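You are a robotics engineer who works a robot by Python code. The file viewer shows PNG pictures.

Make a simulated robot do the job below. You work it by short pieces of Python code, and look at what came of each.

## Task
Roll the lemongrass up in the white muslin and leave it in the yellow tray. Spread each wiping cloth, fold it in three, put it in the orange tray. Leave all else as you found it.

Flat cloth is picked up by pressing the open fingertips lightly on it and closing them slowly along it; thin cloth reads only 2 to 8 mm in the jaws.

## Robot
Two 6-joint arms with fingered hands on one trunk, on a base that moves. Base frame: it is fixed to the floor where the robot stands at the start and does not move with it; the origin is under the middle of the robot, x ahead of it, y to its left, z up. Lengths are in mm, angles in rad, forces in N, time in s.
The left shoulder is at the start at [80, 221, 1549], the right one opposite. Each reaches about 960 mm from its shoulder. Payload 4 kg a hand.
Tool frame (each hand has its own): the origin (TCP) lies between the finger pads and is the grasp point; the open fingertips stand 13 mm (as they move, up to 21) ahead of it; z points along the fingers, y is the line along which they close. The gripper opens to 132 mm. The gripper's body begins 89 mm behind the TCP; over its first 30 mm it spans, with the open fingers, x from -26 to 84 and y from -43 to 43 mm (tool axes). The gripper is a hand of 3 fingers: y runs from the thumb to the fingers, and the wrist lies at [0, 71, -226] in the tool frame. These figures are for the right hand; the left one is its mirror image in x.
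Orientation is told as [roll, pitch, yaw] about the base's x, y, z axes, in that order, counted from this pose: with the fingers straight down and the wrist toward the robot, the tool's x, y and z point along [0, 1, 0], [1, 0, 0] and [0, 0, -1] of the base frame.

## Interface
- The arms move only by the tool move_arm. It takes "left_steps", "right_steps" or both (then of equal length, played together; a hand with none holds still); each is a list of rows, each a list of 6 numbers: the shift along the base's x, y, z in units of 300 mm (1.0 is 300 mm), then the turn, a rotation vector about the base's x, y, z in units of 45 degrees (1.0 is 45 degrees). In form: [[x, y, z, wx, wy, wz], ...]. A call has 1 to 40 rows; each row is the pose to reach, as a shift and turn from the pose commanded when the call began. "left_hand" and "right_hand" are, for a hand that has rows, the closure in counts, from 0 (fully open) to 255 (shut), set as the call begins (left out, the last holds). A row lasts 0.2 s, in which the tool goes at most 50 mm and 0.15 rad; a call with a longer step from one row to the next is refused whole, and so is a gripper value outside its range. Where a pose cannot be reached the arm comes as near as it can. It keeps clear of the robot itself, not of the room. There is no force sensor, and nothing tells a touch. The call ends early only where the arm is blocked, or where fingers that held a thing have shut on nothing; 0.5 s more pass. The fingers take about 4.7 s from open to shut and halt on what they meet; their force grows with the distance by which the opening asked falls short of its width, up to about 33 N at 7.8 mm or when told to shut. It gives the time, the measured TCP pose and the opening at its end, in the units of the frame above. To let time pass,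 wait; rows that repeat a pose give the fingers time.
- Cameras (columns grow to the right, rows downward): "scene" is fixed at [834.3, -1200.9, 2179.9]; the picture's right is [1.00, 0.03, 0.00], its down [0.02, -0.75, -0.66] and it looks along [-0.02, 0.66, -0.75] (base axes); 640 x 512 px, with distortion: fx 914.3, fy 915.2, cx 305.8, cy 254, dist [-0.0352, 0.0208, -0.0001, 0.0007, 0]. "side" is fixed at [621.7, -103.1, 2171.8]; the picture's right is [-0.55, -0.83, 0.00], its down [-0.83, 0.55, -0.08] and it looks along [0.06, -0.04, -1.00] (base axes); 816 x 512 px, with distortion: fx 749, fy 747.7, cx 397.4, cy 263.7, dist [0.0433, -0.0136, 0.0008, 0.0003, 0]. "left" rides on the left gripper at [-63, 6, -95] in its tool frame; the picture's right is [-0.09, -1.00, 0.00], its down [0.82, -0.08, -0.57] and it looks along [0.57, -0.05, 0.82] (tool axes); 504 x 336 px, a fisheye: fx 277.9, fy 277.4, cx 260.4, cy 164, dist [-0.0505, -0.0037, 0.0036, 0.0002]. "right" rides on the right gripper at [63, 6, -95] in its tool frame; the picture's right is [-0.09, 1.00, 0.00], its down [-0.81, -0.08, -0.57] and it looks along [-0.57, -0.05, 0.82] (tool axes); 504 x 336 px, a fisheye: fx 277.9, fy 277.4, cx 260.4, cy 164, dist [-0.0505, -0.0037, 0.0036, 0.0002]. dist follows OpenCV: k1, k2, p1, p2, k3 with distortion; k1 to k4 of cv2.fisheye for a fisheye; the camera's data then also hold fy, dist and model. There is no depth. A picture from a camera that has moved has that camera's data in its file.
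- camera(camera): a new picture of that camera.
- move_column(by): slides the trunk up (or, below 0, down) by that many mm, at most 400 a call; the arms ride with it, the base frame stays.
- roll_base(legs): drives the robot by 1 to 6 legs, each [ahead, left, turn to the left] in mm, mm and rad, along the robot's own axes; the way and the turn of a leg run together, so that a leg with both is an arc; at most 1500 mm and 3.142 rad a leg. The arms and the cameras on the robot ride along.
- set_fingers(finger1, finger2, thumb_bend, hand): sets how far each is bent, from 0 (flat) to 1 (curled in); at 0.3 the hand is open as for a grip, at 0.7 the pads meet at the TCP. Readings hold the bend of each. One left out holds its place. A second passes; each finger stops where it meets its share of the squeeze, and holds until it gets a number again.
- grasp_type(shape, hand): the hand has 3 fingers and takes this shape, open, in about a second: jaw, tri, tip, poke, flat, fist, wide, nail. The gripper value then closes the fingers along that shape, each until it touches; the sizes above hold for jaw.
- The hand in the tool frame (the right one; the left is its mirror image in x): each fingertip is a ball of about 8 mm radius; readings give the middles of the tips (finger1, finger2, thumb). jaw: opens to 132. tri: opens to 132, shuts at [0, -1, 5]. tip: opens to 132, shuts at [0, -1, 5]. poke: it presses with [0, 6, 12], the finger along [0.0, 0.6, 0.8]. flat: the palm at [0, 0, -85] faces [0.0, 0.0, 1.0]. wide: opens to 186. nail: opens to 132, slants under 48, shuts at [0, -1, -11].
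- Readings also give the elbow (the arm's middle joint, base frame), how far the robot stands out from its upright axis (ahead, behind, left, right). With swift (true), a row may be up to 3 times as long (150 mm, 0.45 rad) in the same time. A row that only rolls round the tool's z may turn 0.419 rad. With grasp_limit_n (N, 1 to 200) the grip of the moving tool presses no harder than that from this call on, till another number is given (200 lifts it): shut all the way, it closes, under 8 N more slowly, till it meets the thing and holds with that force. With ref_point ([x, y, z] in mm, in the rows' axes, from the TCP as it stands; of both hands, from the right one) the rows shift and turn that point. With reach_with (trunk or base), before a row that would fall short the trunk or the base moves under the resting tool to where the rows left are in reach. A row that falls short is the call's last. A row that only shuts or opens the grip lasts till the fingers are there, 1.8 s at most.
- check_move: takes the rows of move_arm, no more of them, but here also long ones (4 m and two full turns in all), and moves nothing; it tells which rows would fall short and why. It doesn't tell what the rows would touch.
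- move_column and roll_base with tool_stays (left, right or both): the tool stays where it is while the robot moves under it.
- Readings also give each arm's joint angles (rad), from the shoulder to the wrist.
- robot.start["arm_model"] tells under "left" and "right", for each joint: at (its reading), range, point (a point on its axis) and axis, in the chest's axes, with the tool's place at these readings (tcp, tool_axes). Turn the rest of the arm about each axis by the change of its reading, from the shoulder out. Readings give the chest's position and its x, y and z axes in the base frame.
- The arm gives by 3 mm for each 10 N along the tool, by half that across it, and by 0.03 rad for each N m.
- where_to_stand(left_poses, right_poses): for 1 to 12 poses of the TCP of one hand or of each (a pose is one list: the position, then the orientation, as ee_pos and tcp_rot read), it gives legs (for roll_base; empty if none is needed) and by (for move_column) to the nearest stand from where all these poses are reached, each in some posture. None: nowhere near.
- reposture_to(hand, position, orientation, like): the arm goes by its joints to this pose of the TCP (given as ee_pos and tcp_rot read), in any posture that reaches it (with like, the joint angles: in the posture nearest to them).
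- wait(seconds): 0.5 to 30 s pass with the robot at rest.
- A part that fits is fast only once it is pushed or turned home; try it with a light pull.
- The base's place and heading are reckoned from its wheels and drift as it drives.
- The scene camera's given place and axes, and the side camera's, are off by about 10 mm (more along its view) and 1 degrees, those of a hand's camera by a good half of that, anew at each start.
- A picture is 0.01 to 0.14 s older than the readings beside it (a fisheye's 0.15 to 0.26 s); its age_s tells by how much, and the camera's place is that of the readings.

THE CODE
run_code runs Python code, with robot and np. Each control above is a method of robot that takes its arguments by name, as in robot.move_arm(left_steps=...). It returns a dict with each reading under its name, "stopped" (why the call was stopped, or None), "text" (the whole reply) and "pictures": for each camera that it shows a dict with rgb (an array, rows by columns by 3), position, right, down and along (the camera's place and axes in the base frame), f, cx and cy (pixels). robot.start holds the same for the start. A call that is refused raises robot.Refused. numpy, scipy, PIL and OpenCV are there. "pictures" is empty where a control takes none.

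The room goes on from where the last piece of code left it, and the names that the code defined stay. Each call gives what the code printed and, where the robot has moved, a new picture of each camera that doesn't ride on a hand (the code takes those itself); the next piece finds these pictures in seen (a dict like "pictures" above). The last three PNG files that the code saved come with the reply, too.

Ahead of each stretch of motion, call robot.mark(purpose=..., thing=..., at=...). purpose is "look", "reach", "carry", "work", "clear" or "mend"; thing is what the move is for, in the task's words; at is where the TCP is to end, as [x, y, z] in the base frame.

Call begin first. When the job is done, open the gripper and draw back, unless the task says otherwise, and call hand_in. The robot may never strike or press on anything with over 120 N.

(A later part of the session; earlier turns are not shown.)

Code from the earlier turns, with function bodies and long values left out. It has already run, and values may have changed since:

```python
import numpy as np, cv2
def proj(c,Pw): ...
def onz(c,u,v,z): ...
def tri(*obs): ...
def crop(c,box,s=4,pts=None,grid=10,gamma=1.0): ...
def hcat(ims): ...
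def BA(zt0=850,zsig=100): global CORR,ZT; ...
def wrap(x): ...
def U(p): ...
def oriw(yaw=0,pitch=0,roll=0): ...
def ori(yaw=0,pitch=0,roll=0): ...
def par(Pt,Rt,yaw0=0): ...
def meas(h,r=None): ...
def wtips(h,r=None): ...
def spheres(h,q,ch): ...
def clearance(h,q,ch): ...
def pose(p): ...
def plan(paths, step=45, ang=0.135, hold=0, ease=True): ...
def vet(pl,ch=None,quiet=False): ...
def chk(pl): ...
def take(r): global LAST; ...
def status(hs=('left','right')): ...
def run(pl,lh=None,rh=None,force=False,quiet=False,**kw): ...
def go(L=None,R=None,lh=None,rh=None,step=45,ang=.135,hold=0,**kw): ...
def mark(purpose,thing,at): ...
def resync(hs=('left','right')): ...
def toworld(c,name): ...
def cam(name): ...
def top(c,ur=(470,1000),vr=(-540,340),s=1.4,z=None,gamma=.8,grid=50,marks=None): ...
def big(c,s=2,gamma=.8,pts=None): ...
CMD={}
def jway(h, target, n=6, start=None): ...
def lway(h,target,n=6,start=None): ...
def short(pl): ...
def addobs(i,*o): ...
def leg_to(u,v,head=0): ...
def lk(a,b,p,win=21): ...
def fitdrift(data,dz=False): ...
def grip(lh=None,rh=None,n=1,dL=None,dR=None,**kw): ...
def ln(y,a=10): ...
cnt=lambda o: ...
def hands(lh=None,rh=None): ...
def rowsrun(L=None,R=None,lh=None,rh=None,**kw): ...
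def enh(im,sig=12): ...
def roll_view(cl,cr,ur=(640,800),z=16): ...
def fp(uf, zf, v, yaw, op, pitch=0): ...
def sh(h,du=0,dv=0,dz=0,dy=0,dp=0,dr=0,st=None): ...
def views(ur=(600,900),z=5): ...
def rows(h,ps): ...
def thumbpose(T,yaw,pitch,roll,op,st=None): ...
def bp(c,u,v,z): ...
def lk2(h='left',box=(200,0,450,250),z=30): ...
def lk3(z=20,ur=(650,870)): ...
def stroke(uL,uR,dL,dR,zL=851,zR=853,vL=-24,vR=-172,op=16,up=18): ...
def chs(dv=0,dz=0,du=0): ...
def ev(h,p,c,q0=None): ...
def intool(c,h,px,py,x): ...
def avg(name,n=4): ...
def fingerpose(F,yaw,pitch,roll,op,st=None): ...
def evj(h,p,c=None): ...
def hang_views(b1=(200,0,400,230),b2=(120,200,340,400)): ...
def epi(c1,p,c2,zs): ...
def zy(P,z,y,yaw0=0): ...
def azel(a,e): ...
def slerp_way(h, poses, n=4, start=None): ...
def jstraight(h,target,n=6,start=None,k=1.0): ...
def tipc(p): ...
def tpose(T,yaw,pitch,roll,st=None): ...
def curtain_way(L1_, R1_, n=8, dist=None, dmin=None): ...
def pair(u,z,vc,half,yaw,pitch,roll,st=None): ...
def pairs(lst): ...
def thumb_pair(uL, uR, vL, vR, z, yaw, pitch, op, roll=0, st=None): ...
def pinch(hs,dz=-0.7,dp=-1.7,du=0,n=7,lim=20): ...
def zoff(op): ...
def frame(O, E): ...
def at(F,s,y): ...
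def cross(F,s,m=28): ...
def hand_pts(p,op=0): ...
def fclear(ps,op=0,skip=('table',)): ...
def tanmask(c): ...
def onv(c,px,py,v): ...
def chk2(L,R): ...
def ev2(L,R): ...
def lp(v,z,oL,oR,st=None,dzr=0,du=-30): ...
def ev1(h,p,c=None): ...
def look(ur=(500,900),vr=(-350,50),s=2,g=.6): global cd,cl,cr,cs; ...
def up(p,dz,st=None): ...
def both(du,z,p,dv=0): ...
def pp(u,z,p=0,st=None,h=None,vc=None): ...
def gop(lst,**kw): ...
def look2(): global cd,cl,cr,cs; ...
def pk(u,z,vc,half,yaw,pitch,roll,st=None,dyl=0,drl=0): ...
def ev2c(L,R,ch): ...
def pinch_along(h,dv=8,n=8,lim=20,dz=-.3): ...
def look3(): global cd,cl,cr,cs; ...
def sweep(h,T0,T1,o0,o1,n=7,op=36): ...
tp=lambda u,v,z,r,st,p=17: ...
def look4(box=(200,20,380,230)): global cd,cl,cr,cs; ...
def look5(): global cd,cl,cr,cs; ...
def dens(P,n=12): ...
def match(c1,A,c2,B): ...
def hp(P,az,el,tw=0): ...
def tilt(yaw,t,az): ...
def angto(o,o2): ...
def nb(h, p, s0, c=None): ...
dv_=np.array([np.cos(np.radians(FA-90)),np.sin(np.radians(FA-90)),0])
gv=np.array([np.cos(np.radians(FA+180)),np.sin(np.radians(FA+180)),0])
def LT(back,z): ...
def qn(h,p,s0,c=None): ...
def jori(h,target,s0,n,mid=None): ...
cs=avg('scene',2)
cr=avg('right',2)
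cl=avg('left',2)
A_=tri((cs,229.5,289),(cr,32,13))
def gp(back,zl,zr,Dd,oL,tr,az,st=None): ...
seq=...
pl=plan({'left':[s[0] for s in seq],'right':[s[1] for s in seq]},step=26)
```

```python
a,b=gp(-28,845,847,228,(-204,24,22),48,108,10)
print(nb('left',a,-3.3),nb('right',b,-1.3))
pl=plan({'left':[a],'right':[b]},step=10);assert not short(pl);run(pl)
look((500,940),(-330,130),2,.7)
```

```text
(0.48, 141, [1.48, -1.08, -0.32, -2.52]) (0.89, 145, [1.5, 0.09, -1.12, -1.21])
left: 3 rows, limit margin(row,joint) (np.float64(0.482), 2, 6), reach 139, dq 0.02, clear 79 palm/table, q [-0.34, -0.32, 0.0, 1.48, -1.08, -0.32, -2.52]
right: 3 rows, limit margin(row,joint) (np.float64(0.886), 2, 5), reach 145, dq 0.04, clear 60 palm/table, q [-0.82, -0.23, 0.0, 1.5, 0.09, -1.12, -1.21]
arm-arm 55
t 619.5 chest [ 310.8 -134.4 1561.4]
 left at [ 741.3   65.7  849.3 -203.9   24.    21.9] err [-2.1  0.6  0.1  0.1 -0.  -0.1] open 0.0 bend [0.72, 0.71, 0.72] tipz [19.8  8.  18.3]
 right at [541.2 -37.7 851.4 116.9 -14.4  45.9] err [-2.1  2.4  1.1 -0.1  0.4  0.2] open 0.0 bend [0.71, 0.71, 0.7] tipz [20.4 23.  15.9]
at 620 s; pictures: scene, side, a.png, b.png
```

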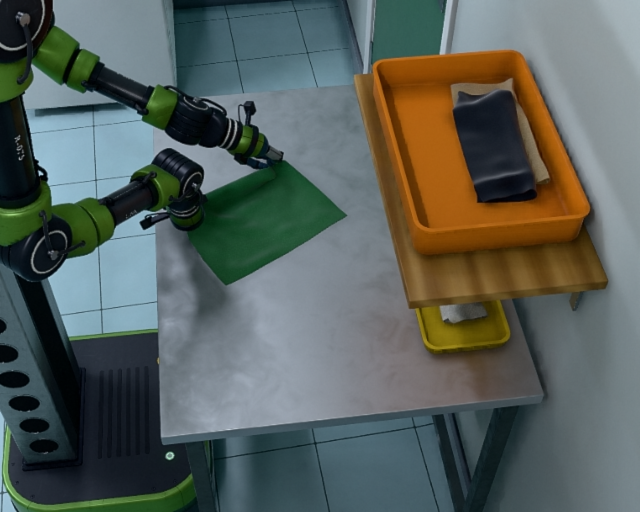

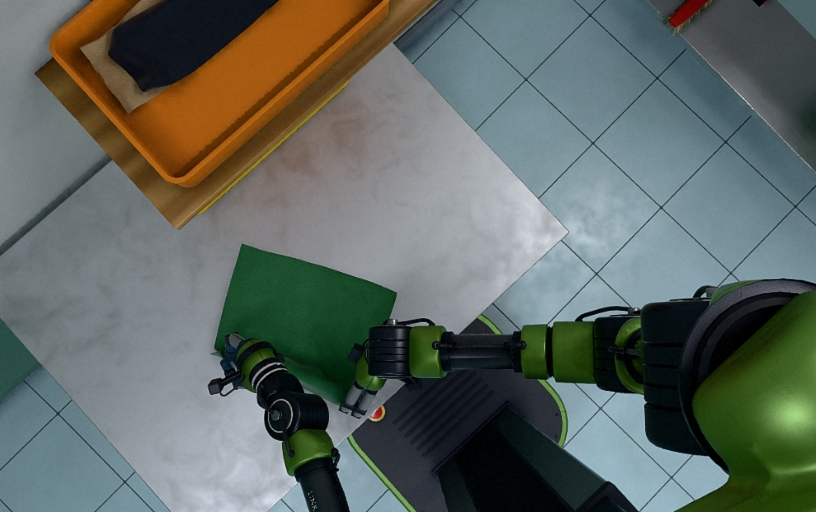

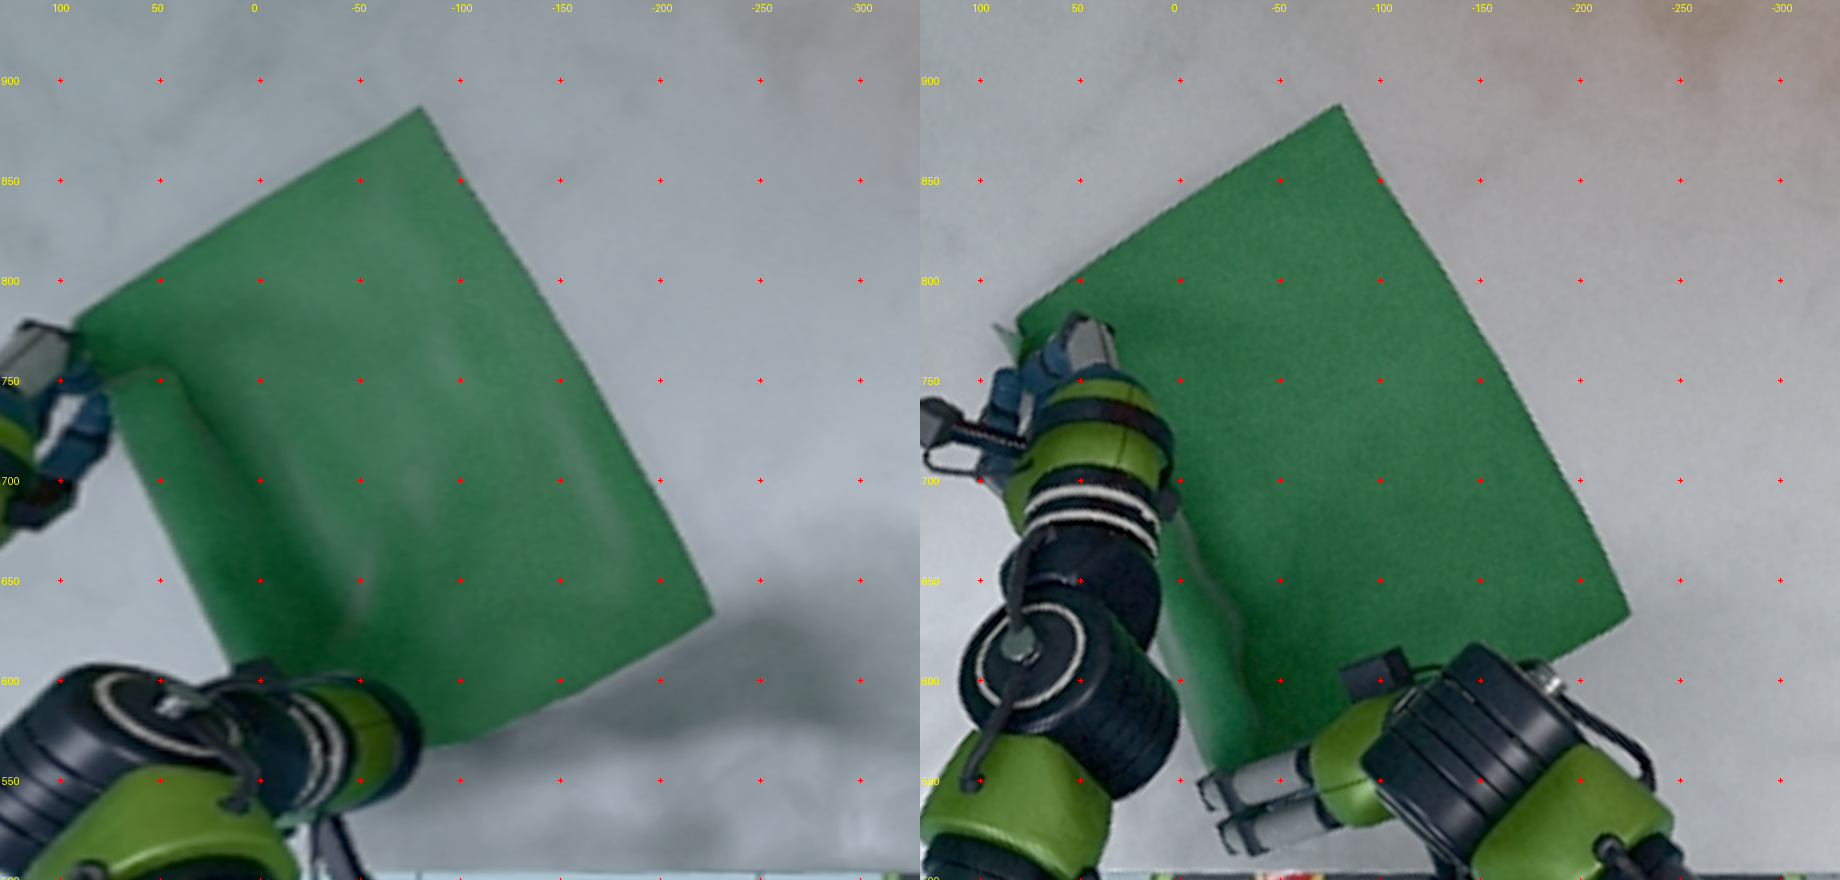

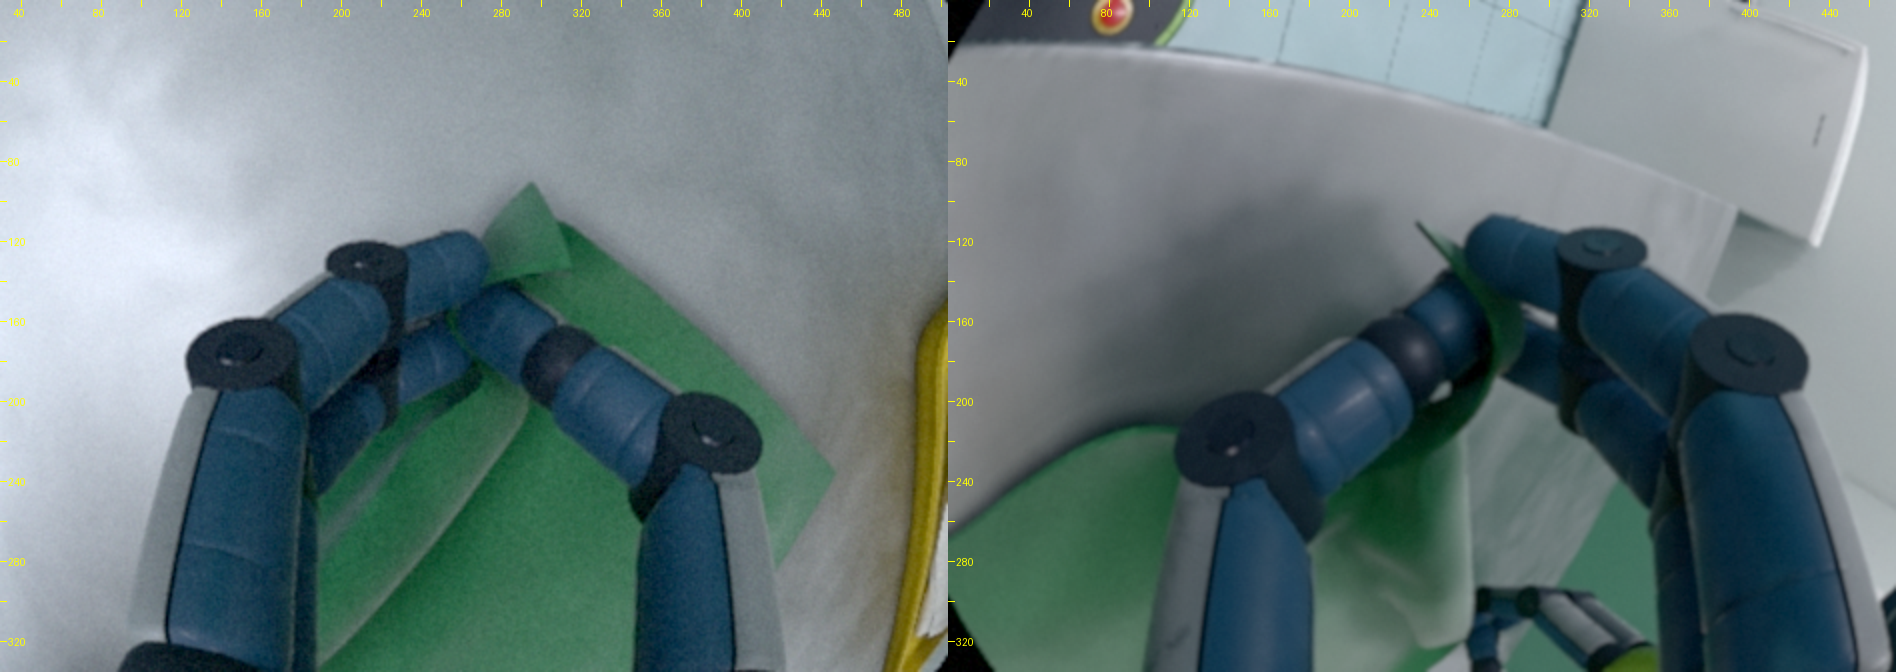

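```python
a=CMD['left'].copy();b=CMD['right'].copy()
wl=[tuple(a+[-4,7,2,0,-1,-2]),tuple(a+[-8,15,5,0,-3,-4])]
wr=[tuple(b+[-4,2,3,0,0,0]),tuple(b+[-26,-4,5,0,0,0])]
pl=plan({'left':wl,'right':wr},step=4.5);print(len(pl['left']));assert not short(pl)
mark('clear','green wiping cloth',wr[-1]);run(pl,lh=cnt(40),rh=cnt(34))
look((480,920),(-300,160),2,.7)
```

```text
7
left: 7 rows, limit margin(row,joint) (np.float64(-0.089), 6, 6), reach 145, dq 0.13, clear 81 palm/table, q [-0.21, -0.35, 0.0, 1.56, -0.51, -0.26, -3.09]
right: 7 rows, limit margin(row,joint) (np.float64(0.869), 6, 1), reach 147, dq 0.01, clear 62 palm/table, q [-0.88, -0.28, 0.0, 1.57, 0.08, -1.12, -1.14]
arm-arm 59
Traceback (most recent call last):
  File "code288", line 6, in <module>
    mark('clear','green wiping cloth',wr[-1]);run(pl,lh=cnt(40),rh=cnt(34))
                                              ~~~^^^^^^^^^^^^^^^^^^^^^^^^^^
RuntimeError: vet failed
at 620 s; pictures: scene, side
```

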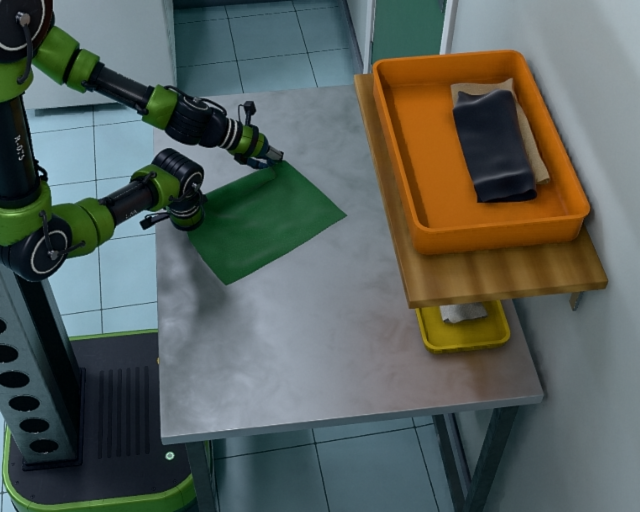

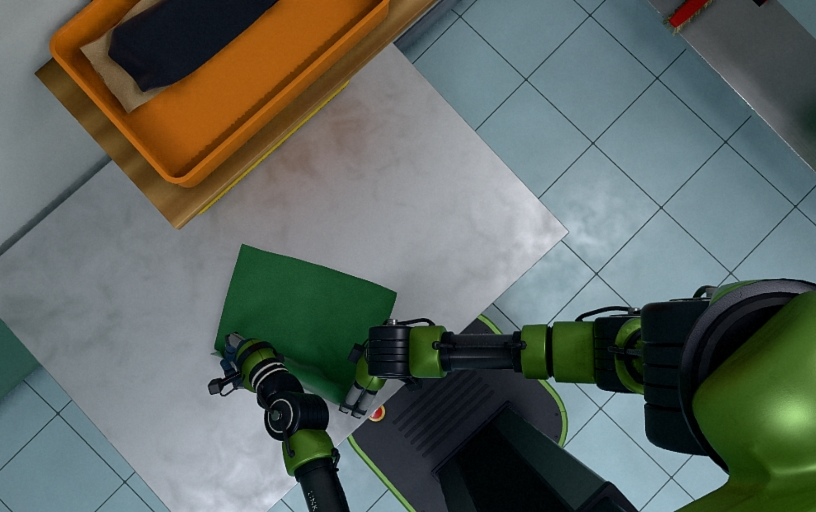

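```python
wl=[tuple(a+[-3,7,3,2,0,0]),tuple(a+[-5,15,8,5,0,0])]
pl=plan({'left':wl,'right':wr},step=4.5);assert not short(pl)
run(pl,lh=cnt(40),rh=cnt(34))
look((480,920),(-300,160),2,.7)
```

```text
left: 7 rows, limit margin(row,joint) (np.float64(0.51), 0, 6), reach 143, dq 0.03, clear 81 palm/table, q [-0.3, -0.35, 0.0, 1.52, -1.17, -0.33, -2.39]
right: 7 rows, limit margin(row,joint) (np.float64(0.869), 6, 1), reach 147, dq 0.01, clear 62 palm/table, q [-0.88, -0.28, 0.0, 1.57, 0.08, -1.12, -1.14]
arm-arm 55
t 622.1 chest [ 310.5 -134.5 1561.4]
 left at [ 737.9   80.6  857.6 -199.2   23.9   21.9] err [-0.4  0.5  0.4 -0.2 -0.1 -0.1] open 41.4 bend [0.58, 0.58, 0.57] tipz [21.6 10.4 31.9]
 right at [515.  -43.1 855.9 117.  -14.7  45.7] err [-2.3  1.   0.6 -0.   0.2  0.1] open 33.4 bend [0.59, 0.6, 0.6] tipz [39.5 41.9  4.3]
at 622 s; pictures: scene, side, a.png, b.png
```

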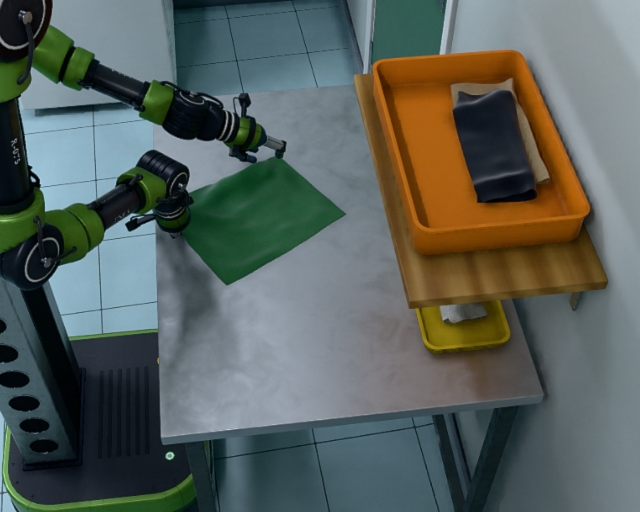

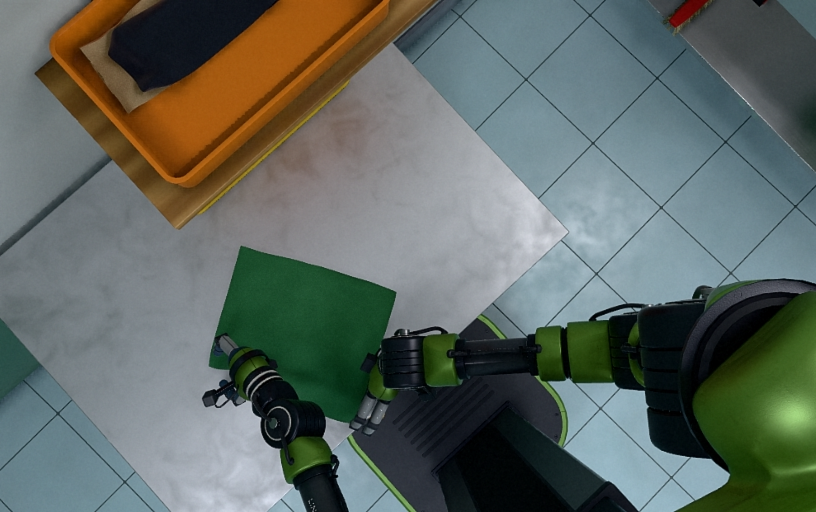

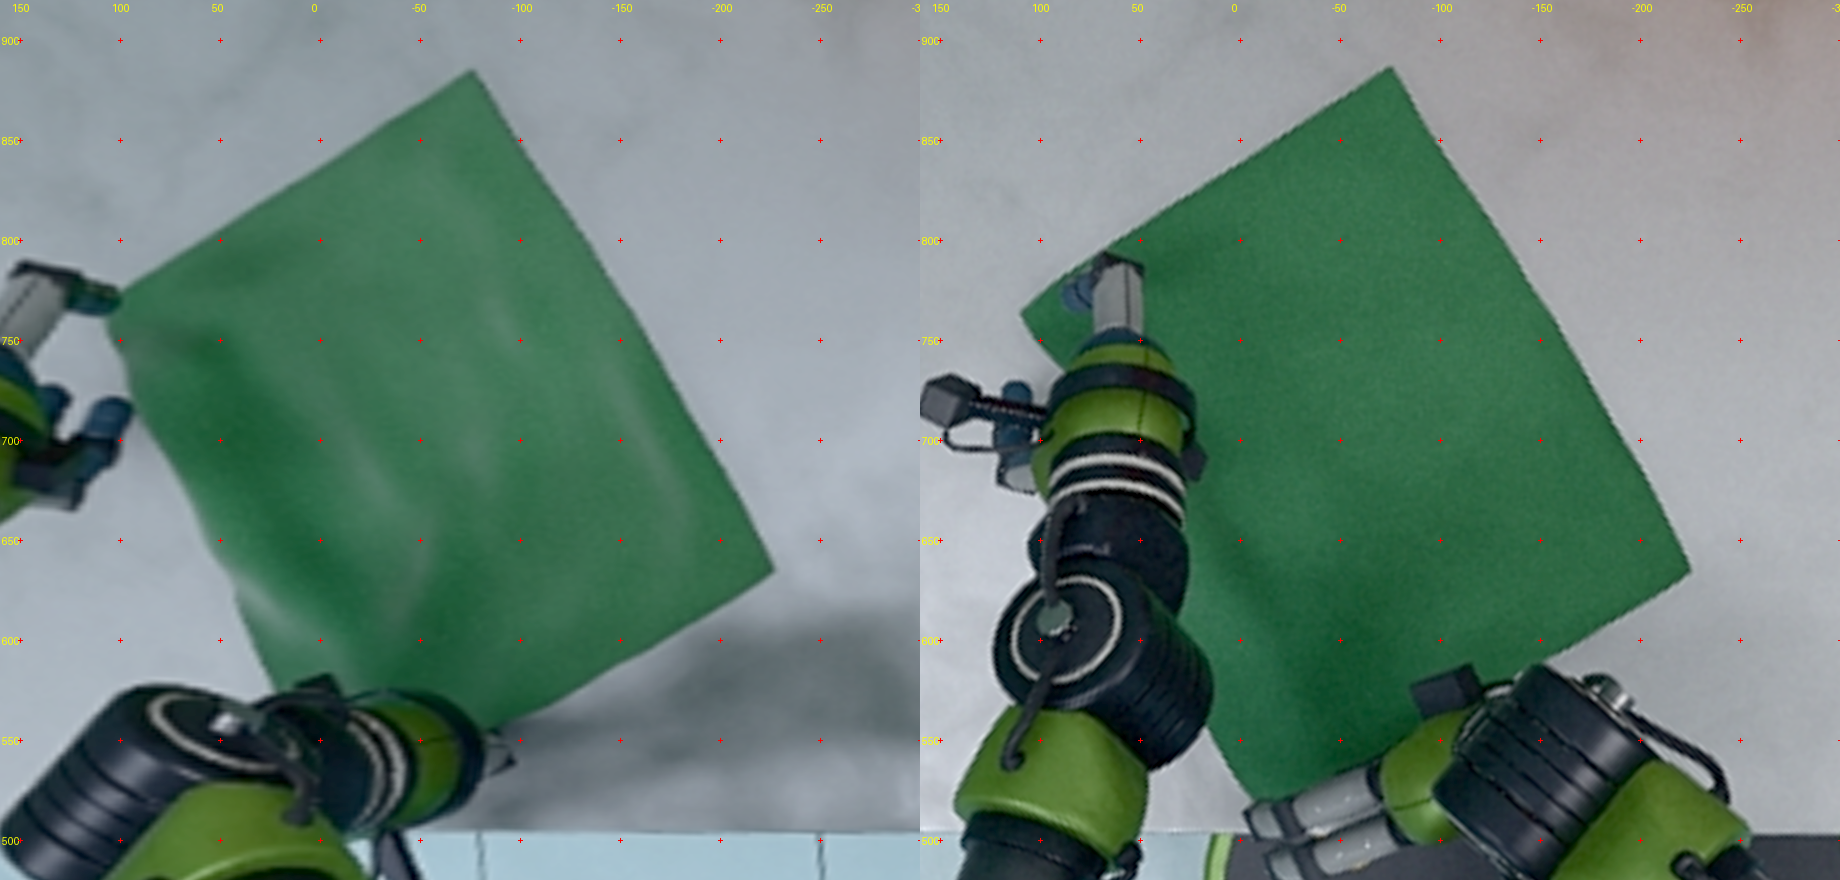

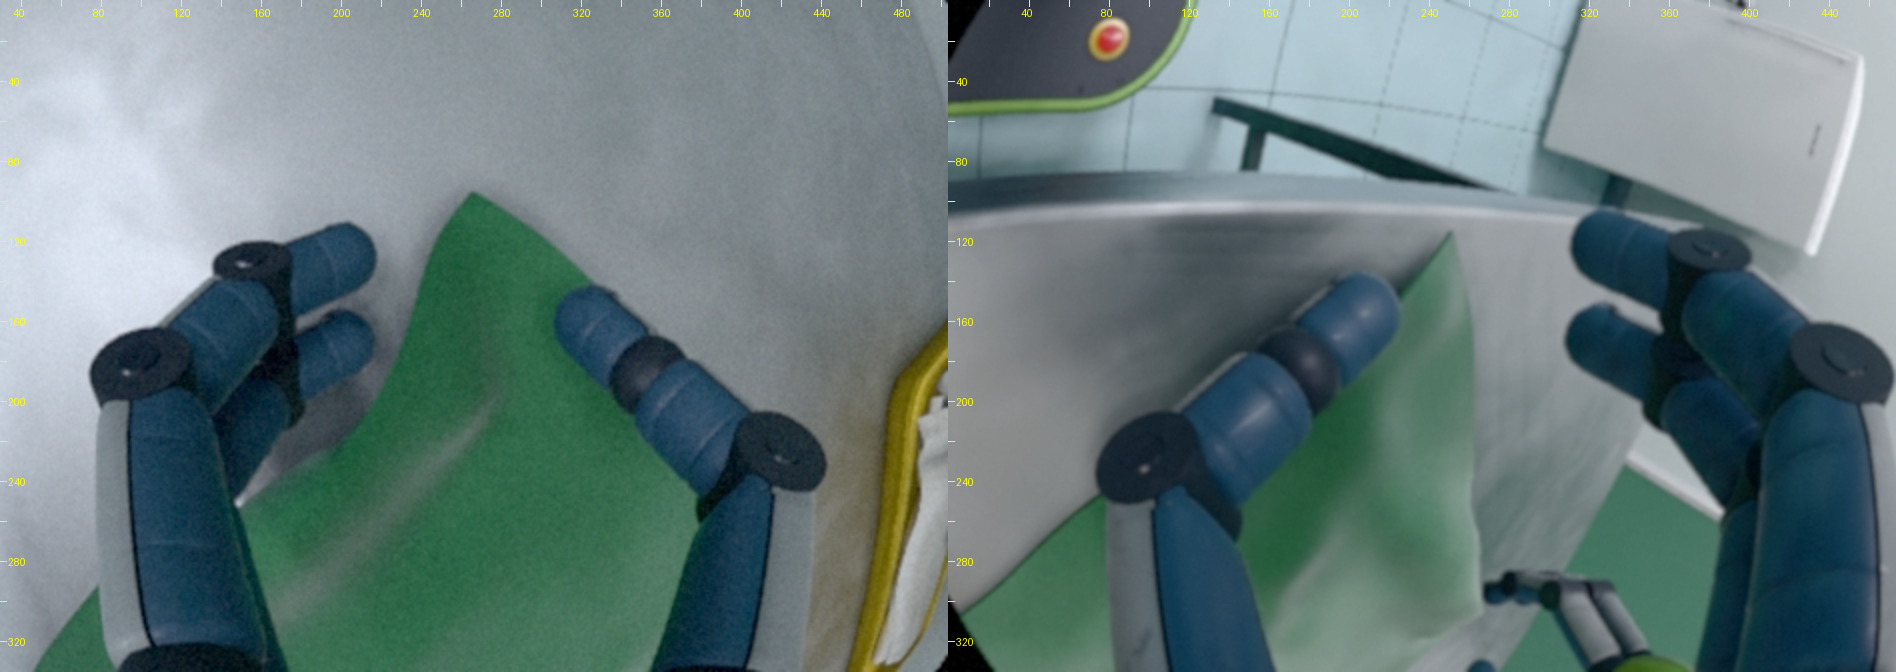

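```python
print(np.round(onz(cr,250.5,115,ZT+1)),np.round(onz(cl,265,96,ZT+1)))
F=frame((514,-22),(634,-225));PL,PR=cross(F,93);PR[3]=203;print(F[4],PL,PR)
wl=[sh('left',-2,2,22,4,-2,-2),(705,65,900,-182,16,14),(655,32,895,-165,7,5),(620,10,882,-153,1,1),up(PL,40)]
wr=[sh('right',-4,-4,24,2,0,-3),(560,-85,900,138,-8,30),(630,-125,897,168,-2,14),(682,-148,884,194,0,4),up(PR,40)]
for a,b in zip(wl,wr):print(nb('left',a,-3),nb('right',b,-2),chk2(a,b).split('gap')[1])
pl=plan({'left':wl,'right':wr});print(vet(pl),short(pl))
```

```text
[508. -20. 823.] [760. 106. 823.]
30.588734967242942 [ 607.3    1.5  832.  -149.4   -0.8    0. ] [ 698.2 -153.3  833.2  203.    -0.8    0. ]
(0.45, 173, [1.63, -0.95, -0.37, -2.55]) (0.78, 185, [1.68, 0.03, -1.23, -1.12])  70 clr 93
(0.63, 209, [1.78, -0.85, -0.59, -2.38]) (0.76, 217, [1.81, -0.28, -1.23, -1.34])  63 clr 130
(0.69, 226, [1.84, -0.76, -0.89, -2.06]) (0.8, 208, [1.77, -0.48, -1.01, -1.88])  36 clr 139
(0.71, 222, [1.83, -0.71, -1.11, -1.84]) (0.44, 184, [1.67, -0.3, -0.78, -2.56])  40 clr 130
(0.72, 215, [1.8, -0.69, -1.17, -1.75]) (0.16, 167, [1.6, -0.18, -0.76, -2.85])  47 clr 120
left: 14 rows, limit margin(row,joint) (np.float64(0.442), 0, 6), reach 179, dq 0.07, clear 118 palm/table, q [-0.64, -0.44, 0.0, 1.8, -0.69, -1.17, -1.75]
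right: 14 rows, limit margin(row,joint) (np.float64(0.155), 13, 6), reach 167, dq 0.21, clear 101 palm/table, q [-0.61, -0.17, 0.0, 1.6, -0.18, -0.76, -2.85]
arm-arm 35
True False
at 622 s; pictures: scene, side
```

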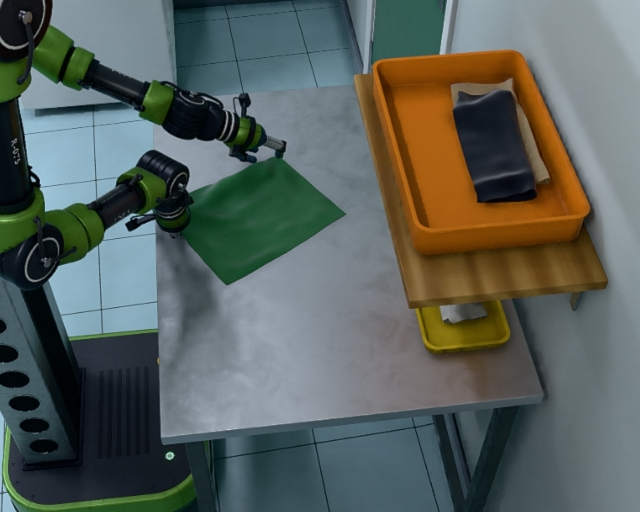

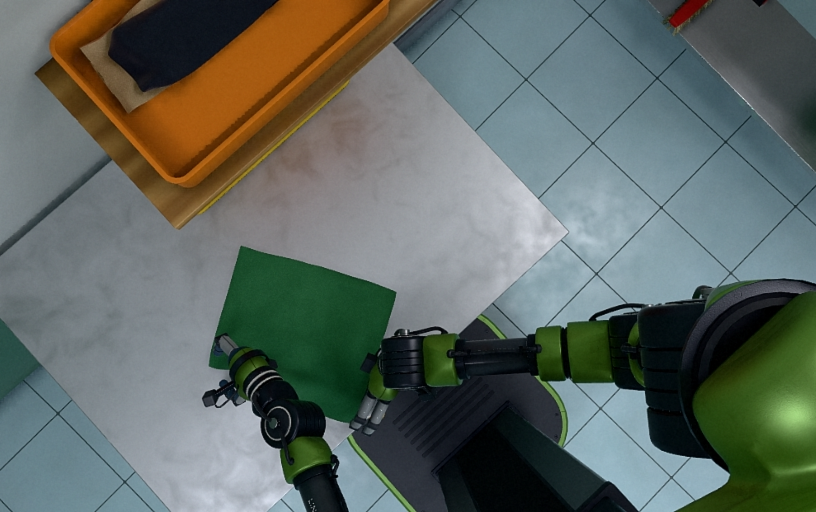

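```python
cl=avg('left',5);cr=avg('right',3);cs=avg('scene',4)
crop(cl,(100,70,360,336),5,gamma=.8).save('a.png');crop(cr,(150,200,320,336),7,gamma=.8).save('b.png');crop(cs,(175,140,305,230),10,gamma=.8).save('c.png')
```

```text
at 622 s; pictures: a.png, b.png, c.png
```

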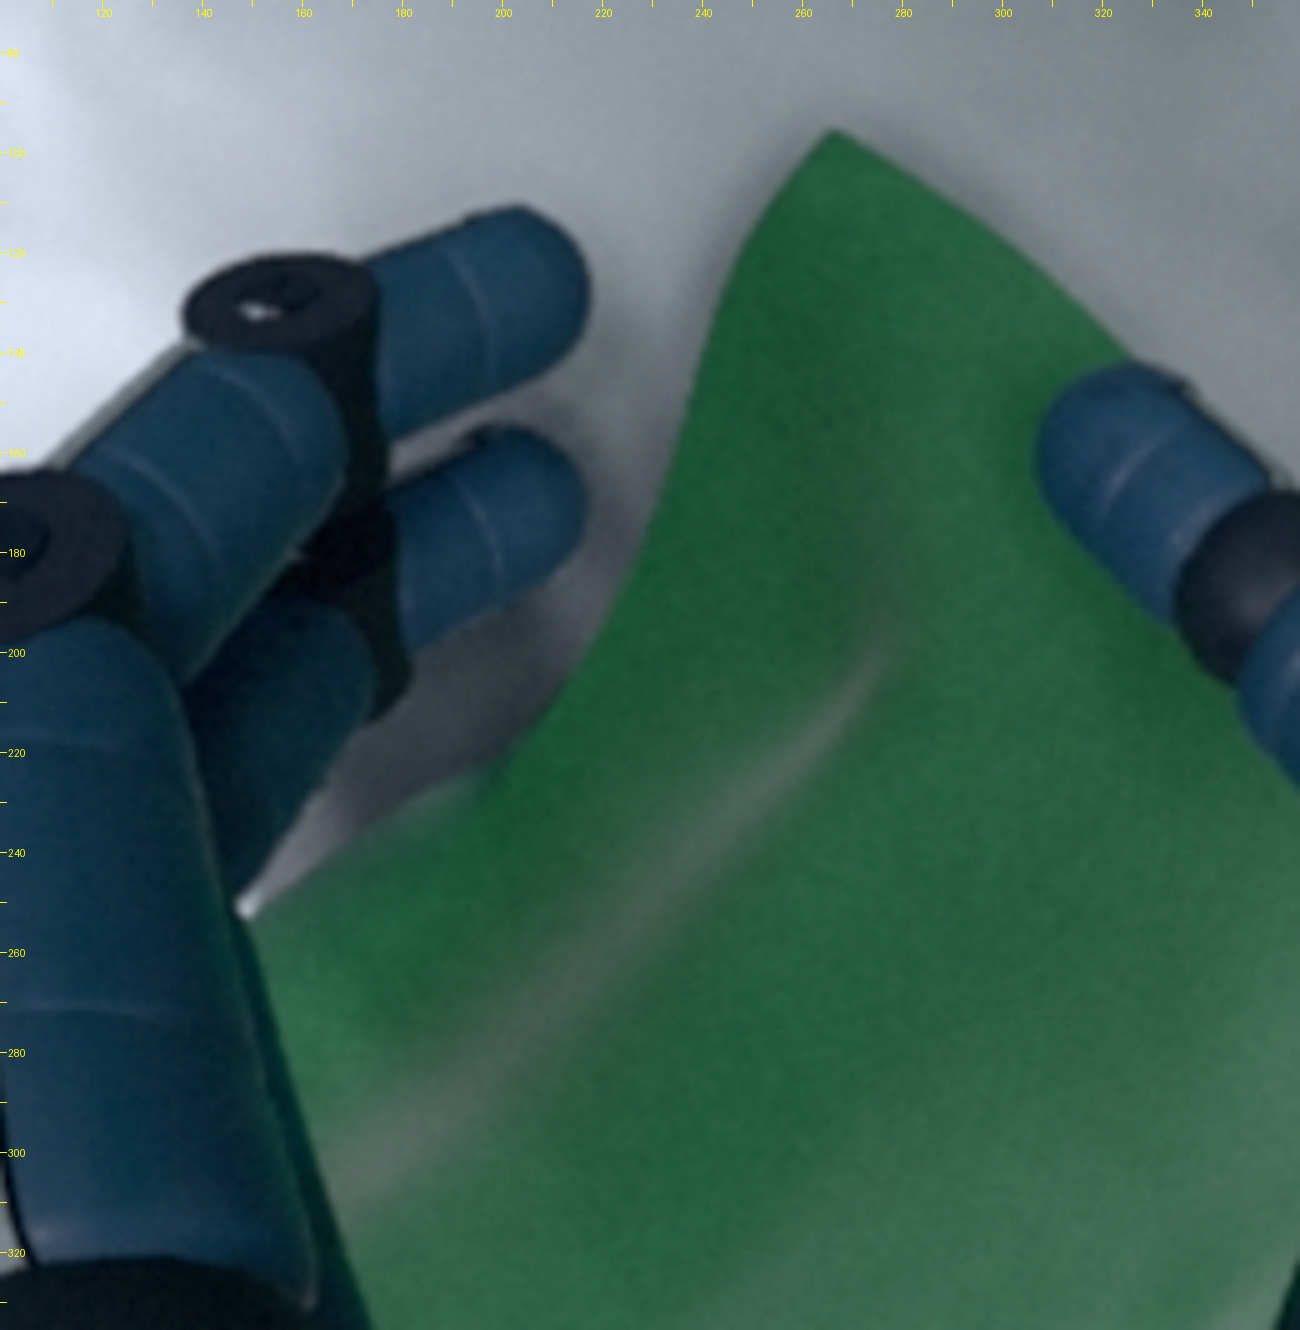

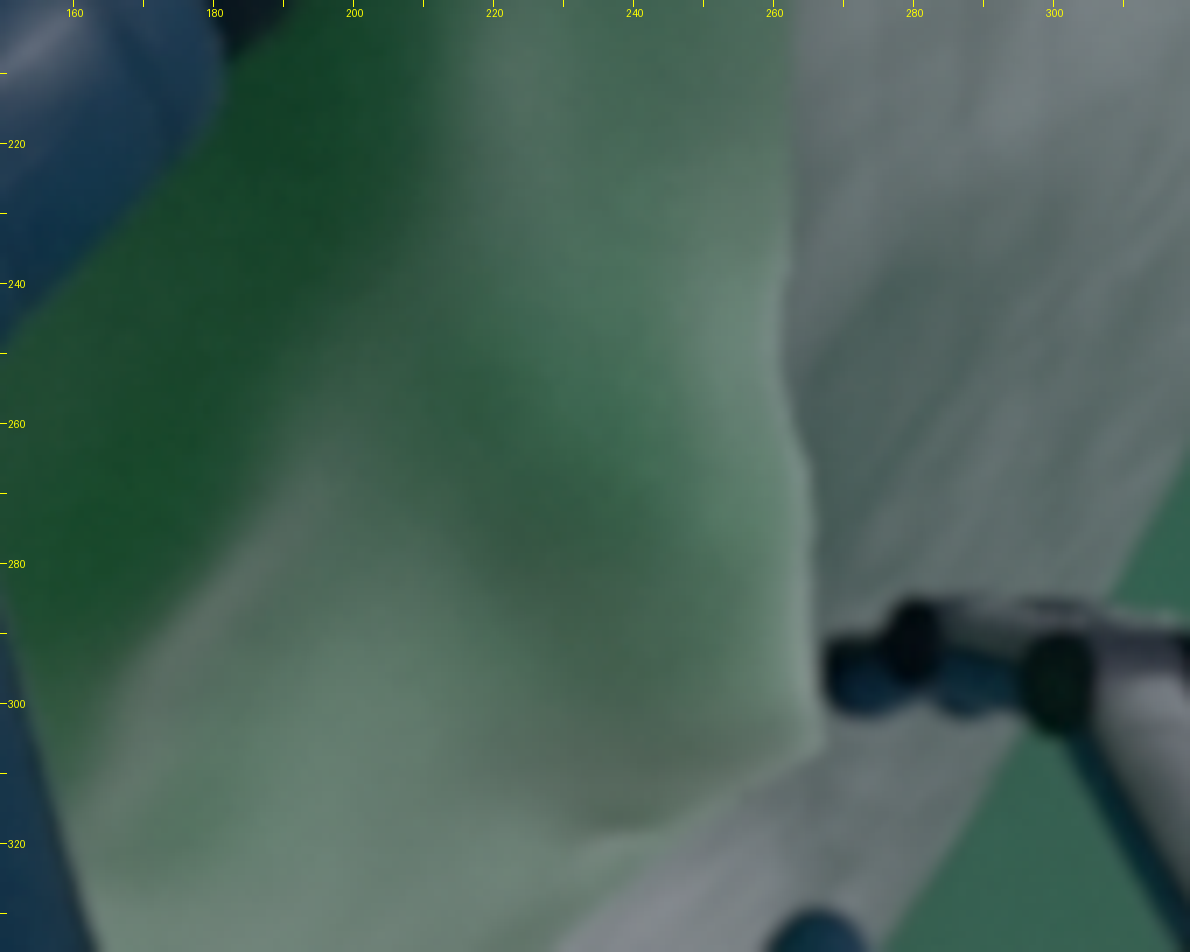

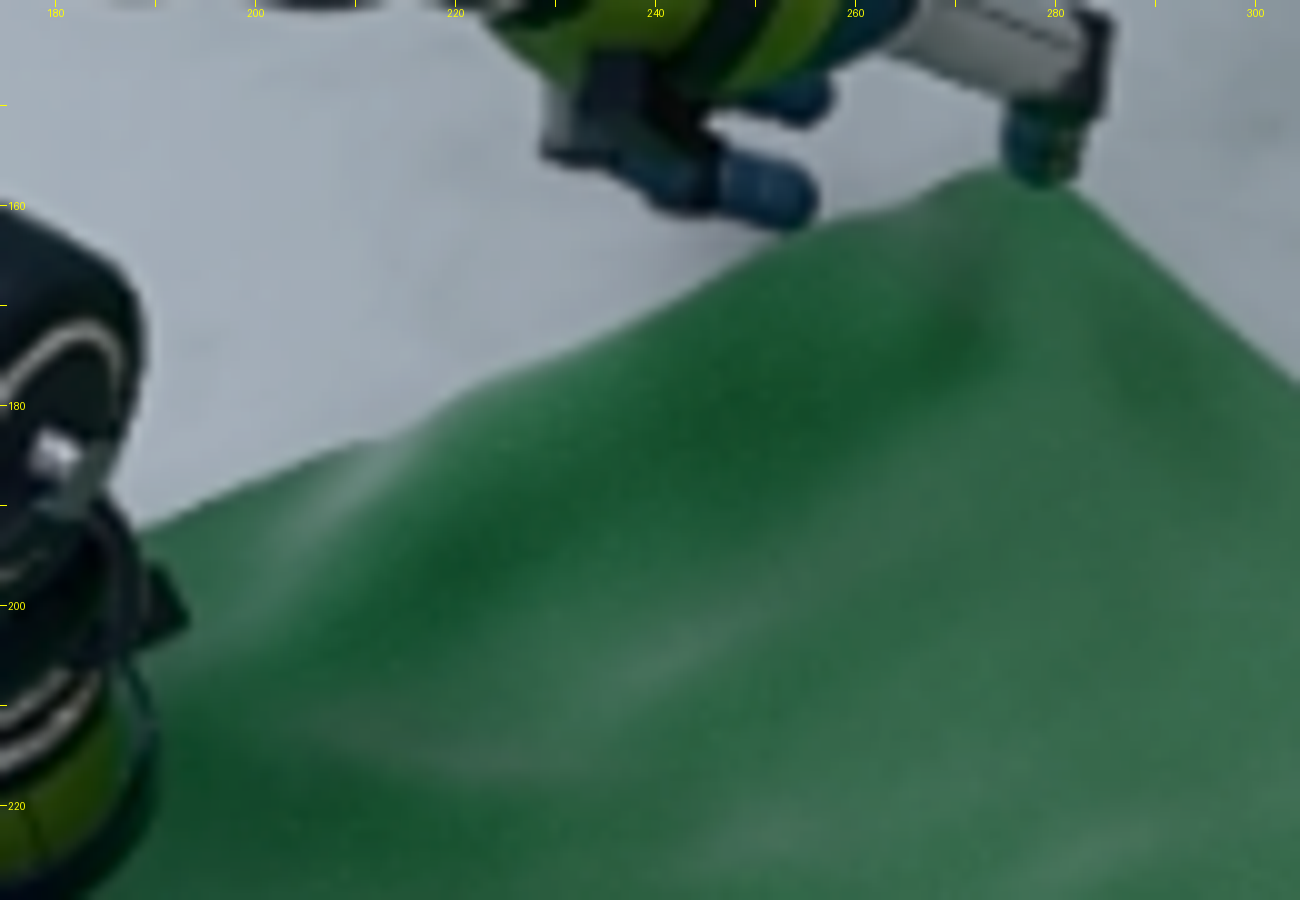

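```python
import inspect
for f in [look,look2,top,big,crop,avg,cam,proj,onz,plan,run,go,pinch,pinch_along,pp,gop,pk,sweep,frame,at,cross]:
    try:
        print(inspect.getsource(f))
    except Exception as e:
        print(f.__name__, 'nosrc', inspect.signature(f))
status()
print(CMD)
```

```text
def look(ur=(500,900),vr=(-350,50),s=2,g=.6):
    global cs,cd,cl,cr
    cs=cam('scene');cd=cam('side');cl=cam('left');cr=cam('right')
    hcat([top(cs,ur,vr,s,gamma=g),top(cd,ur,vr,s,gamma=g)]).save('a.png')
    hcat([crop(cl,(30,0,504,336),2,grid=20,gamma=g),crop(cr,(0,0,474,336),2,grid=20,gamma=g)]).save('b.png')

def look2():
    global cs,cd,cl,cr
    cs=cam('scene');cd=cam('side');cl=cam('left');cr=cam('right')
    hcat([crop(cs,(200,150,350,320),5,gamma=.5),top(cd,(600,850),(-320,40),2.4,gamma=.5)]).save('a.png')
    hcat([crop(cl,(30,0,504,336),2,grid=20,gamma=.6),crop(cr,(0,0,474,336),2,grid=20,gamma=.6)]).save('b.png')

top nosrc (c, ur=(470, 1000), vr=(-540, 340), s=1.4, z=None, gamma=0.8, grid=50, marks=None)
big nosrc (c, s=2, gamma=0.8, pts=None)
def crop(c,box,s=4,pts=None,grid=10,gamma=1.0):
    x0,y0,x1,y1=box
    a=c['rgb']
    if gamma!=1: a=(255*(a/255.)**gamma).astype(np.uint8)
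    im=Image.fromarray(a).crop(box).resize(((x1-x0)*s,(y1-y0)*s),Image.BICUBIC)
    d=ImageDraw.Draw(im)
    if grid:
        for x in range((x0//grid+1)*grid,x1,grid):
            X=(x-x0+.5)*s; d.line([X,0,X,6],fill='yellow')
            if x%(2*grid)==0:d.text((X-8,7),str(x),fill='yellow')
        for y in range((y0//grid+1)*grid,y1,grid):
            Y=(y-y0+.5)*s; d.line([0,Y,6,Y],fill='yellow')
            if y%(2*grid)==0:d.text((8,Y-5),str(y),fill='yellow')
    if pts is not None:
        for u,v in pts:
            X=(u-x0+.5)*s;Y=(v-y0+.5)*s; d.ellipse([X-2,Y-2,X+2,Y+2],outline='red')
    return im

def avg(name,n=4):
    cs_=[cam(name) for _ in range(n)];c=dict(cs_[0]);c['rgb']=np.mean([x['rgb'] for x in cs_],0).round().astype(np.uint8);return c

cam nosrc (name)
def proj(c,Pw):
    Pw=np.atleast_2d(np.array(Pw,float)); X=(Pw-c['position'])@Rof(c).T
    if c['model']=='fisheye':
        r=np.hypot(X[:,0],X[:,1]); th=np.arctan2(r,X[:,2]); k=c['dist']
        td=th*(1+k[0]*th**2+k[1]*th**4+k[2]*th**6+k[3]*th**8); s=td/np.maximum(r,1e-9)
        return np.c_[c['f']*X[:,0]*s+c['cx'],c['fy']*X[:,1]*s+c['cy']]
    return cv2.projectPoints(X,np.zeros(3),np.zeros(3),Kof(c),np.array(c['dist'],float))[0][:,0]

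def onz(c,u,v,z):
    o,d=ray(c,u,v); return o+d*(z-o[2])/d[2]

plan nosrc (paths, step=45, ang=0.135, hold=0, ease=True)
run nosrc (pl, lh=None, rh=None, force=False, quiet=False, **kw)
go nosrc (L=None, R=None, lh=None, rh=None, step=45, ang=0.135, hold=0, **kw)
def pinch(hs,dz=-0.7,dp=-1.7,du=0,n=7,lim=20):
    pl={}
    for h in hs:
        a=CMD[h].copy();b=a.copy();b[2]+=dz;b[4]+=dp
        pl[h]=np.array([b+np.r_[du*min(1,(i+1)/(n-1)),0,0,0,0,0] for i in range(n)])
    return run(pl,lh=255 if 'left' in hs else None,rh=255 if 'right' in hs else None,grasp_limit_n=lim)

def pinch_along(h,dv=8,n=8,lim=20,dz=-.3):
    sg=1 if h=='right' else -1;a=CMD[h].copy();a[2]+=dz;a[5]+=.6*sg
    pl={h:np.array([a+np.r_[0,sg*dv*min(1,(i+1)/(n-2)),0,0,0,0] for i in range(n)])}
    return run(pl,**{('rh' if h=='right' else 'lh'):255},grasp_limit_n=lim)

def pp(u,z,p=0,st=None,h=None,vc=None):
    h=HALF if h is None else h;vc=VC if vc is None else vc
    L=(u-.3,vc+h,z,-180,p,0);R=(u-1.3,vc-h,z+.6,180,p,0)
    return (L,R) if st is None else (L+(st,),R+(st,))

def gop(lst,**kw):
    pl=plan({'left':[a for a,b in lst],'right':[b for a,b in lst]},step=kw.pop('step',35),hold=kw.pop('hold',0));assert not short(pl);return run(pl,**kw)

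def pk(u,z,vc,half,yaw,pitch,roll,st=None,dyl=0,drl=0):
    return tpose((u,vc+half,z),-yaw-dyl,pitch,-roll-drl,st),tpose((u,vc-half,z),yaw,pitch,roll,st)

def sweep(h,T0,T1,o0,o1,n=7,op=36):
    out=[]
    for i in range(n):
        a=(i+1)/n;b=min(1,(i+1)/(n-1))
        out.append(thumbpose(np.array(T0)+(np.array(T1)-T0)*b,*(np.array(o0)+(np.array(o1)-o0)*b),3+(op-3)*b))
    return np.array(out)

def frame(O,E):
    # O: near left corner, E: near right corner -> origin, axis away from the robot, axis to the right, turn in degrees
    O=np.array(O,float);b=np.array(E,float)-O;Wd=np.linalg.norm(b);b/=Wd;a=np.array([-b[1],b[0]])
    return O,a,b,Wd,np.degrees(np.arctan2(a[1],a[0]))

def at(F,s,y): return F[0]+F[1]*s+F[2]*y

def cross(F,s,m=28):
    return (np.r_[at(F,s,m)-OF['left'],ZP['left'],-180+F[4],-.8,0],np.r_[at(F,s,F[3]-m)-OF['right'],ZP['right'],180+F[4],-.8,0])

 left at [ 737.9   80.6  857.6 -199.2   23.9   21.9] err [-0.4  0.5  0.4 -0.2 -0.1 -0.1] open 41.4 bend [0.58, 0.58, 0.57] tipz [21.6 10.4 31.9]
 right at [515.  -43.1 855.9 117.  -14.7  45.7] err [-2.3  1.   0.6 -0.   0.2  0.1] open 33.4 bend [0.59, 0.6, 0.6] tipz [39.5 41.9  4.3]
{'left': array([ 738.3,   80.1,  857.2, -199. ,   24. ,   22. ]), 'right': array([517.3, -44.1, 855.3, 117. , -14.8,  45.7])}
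at 622 s; pictures: none, as the robot has not moved
```

```python
cs=avg('scene');cd=avg('side');cl=avg('left');cr=avg('right')
hcat([top(cs,(470,920),(-260,160),2,gamma=.6),top(cd,(470,920),(-260,160),2,gamma=.6)]).save('a.png')
hcat([crop(cl,(30,0,504,336),2,grid=20,gamma=.6),crop(cr,(0,0,474,336),2,grid=20,gamma=.6)]).save('b.png')
hcat([big(cs,1),big(cd,1)]).save('c.png')
```

```text
at 622 s; pictures: a.png, b.png, c.png
```

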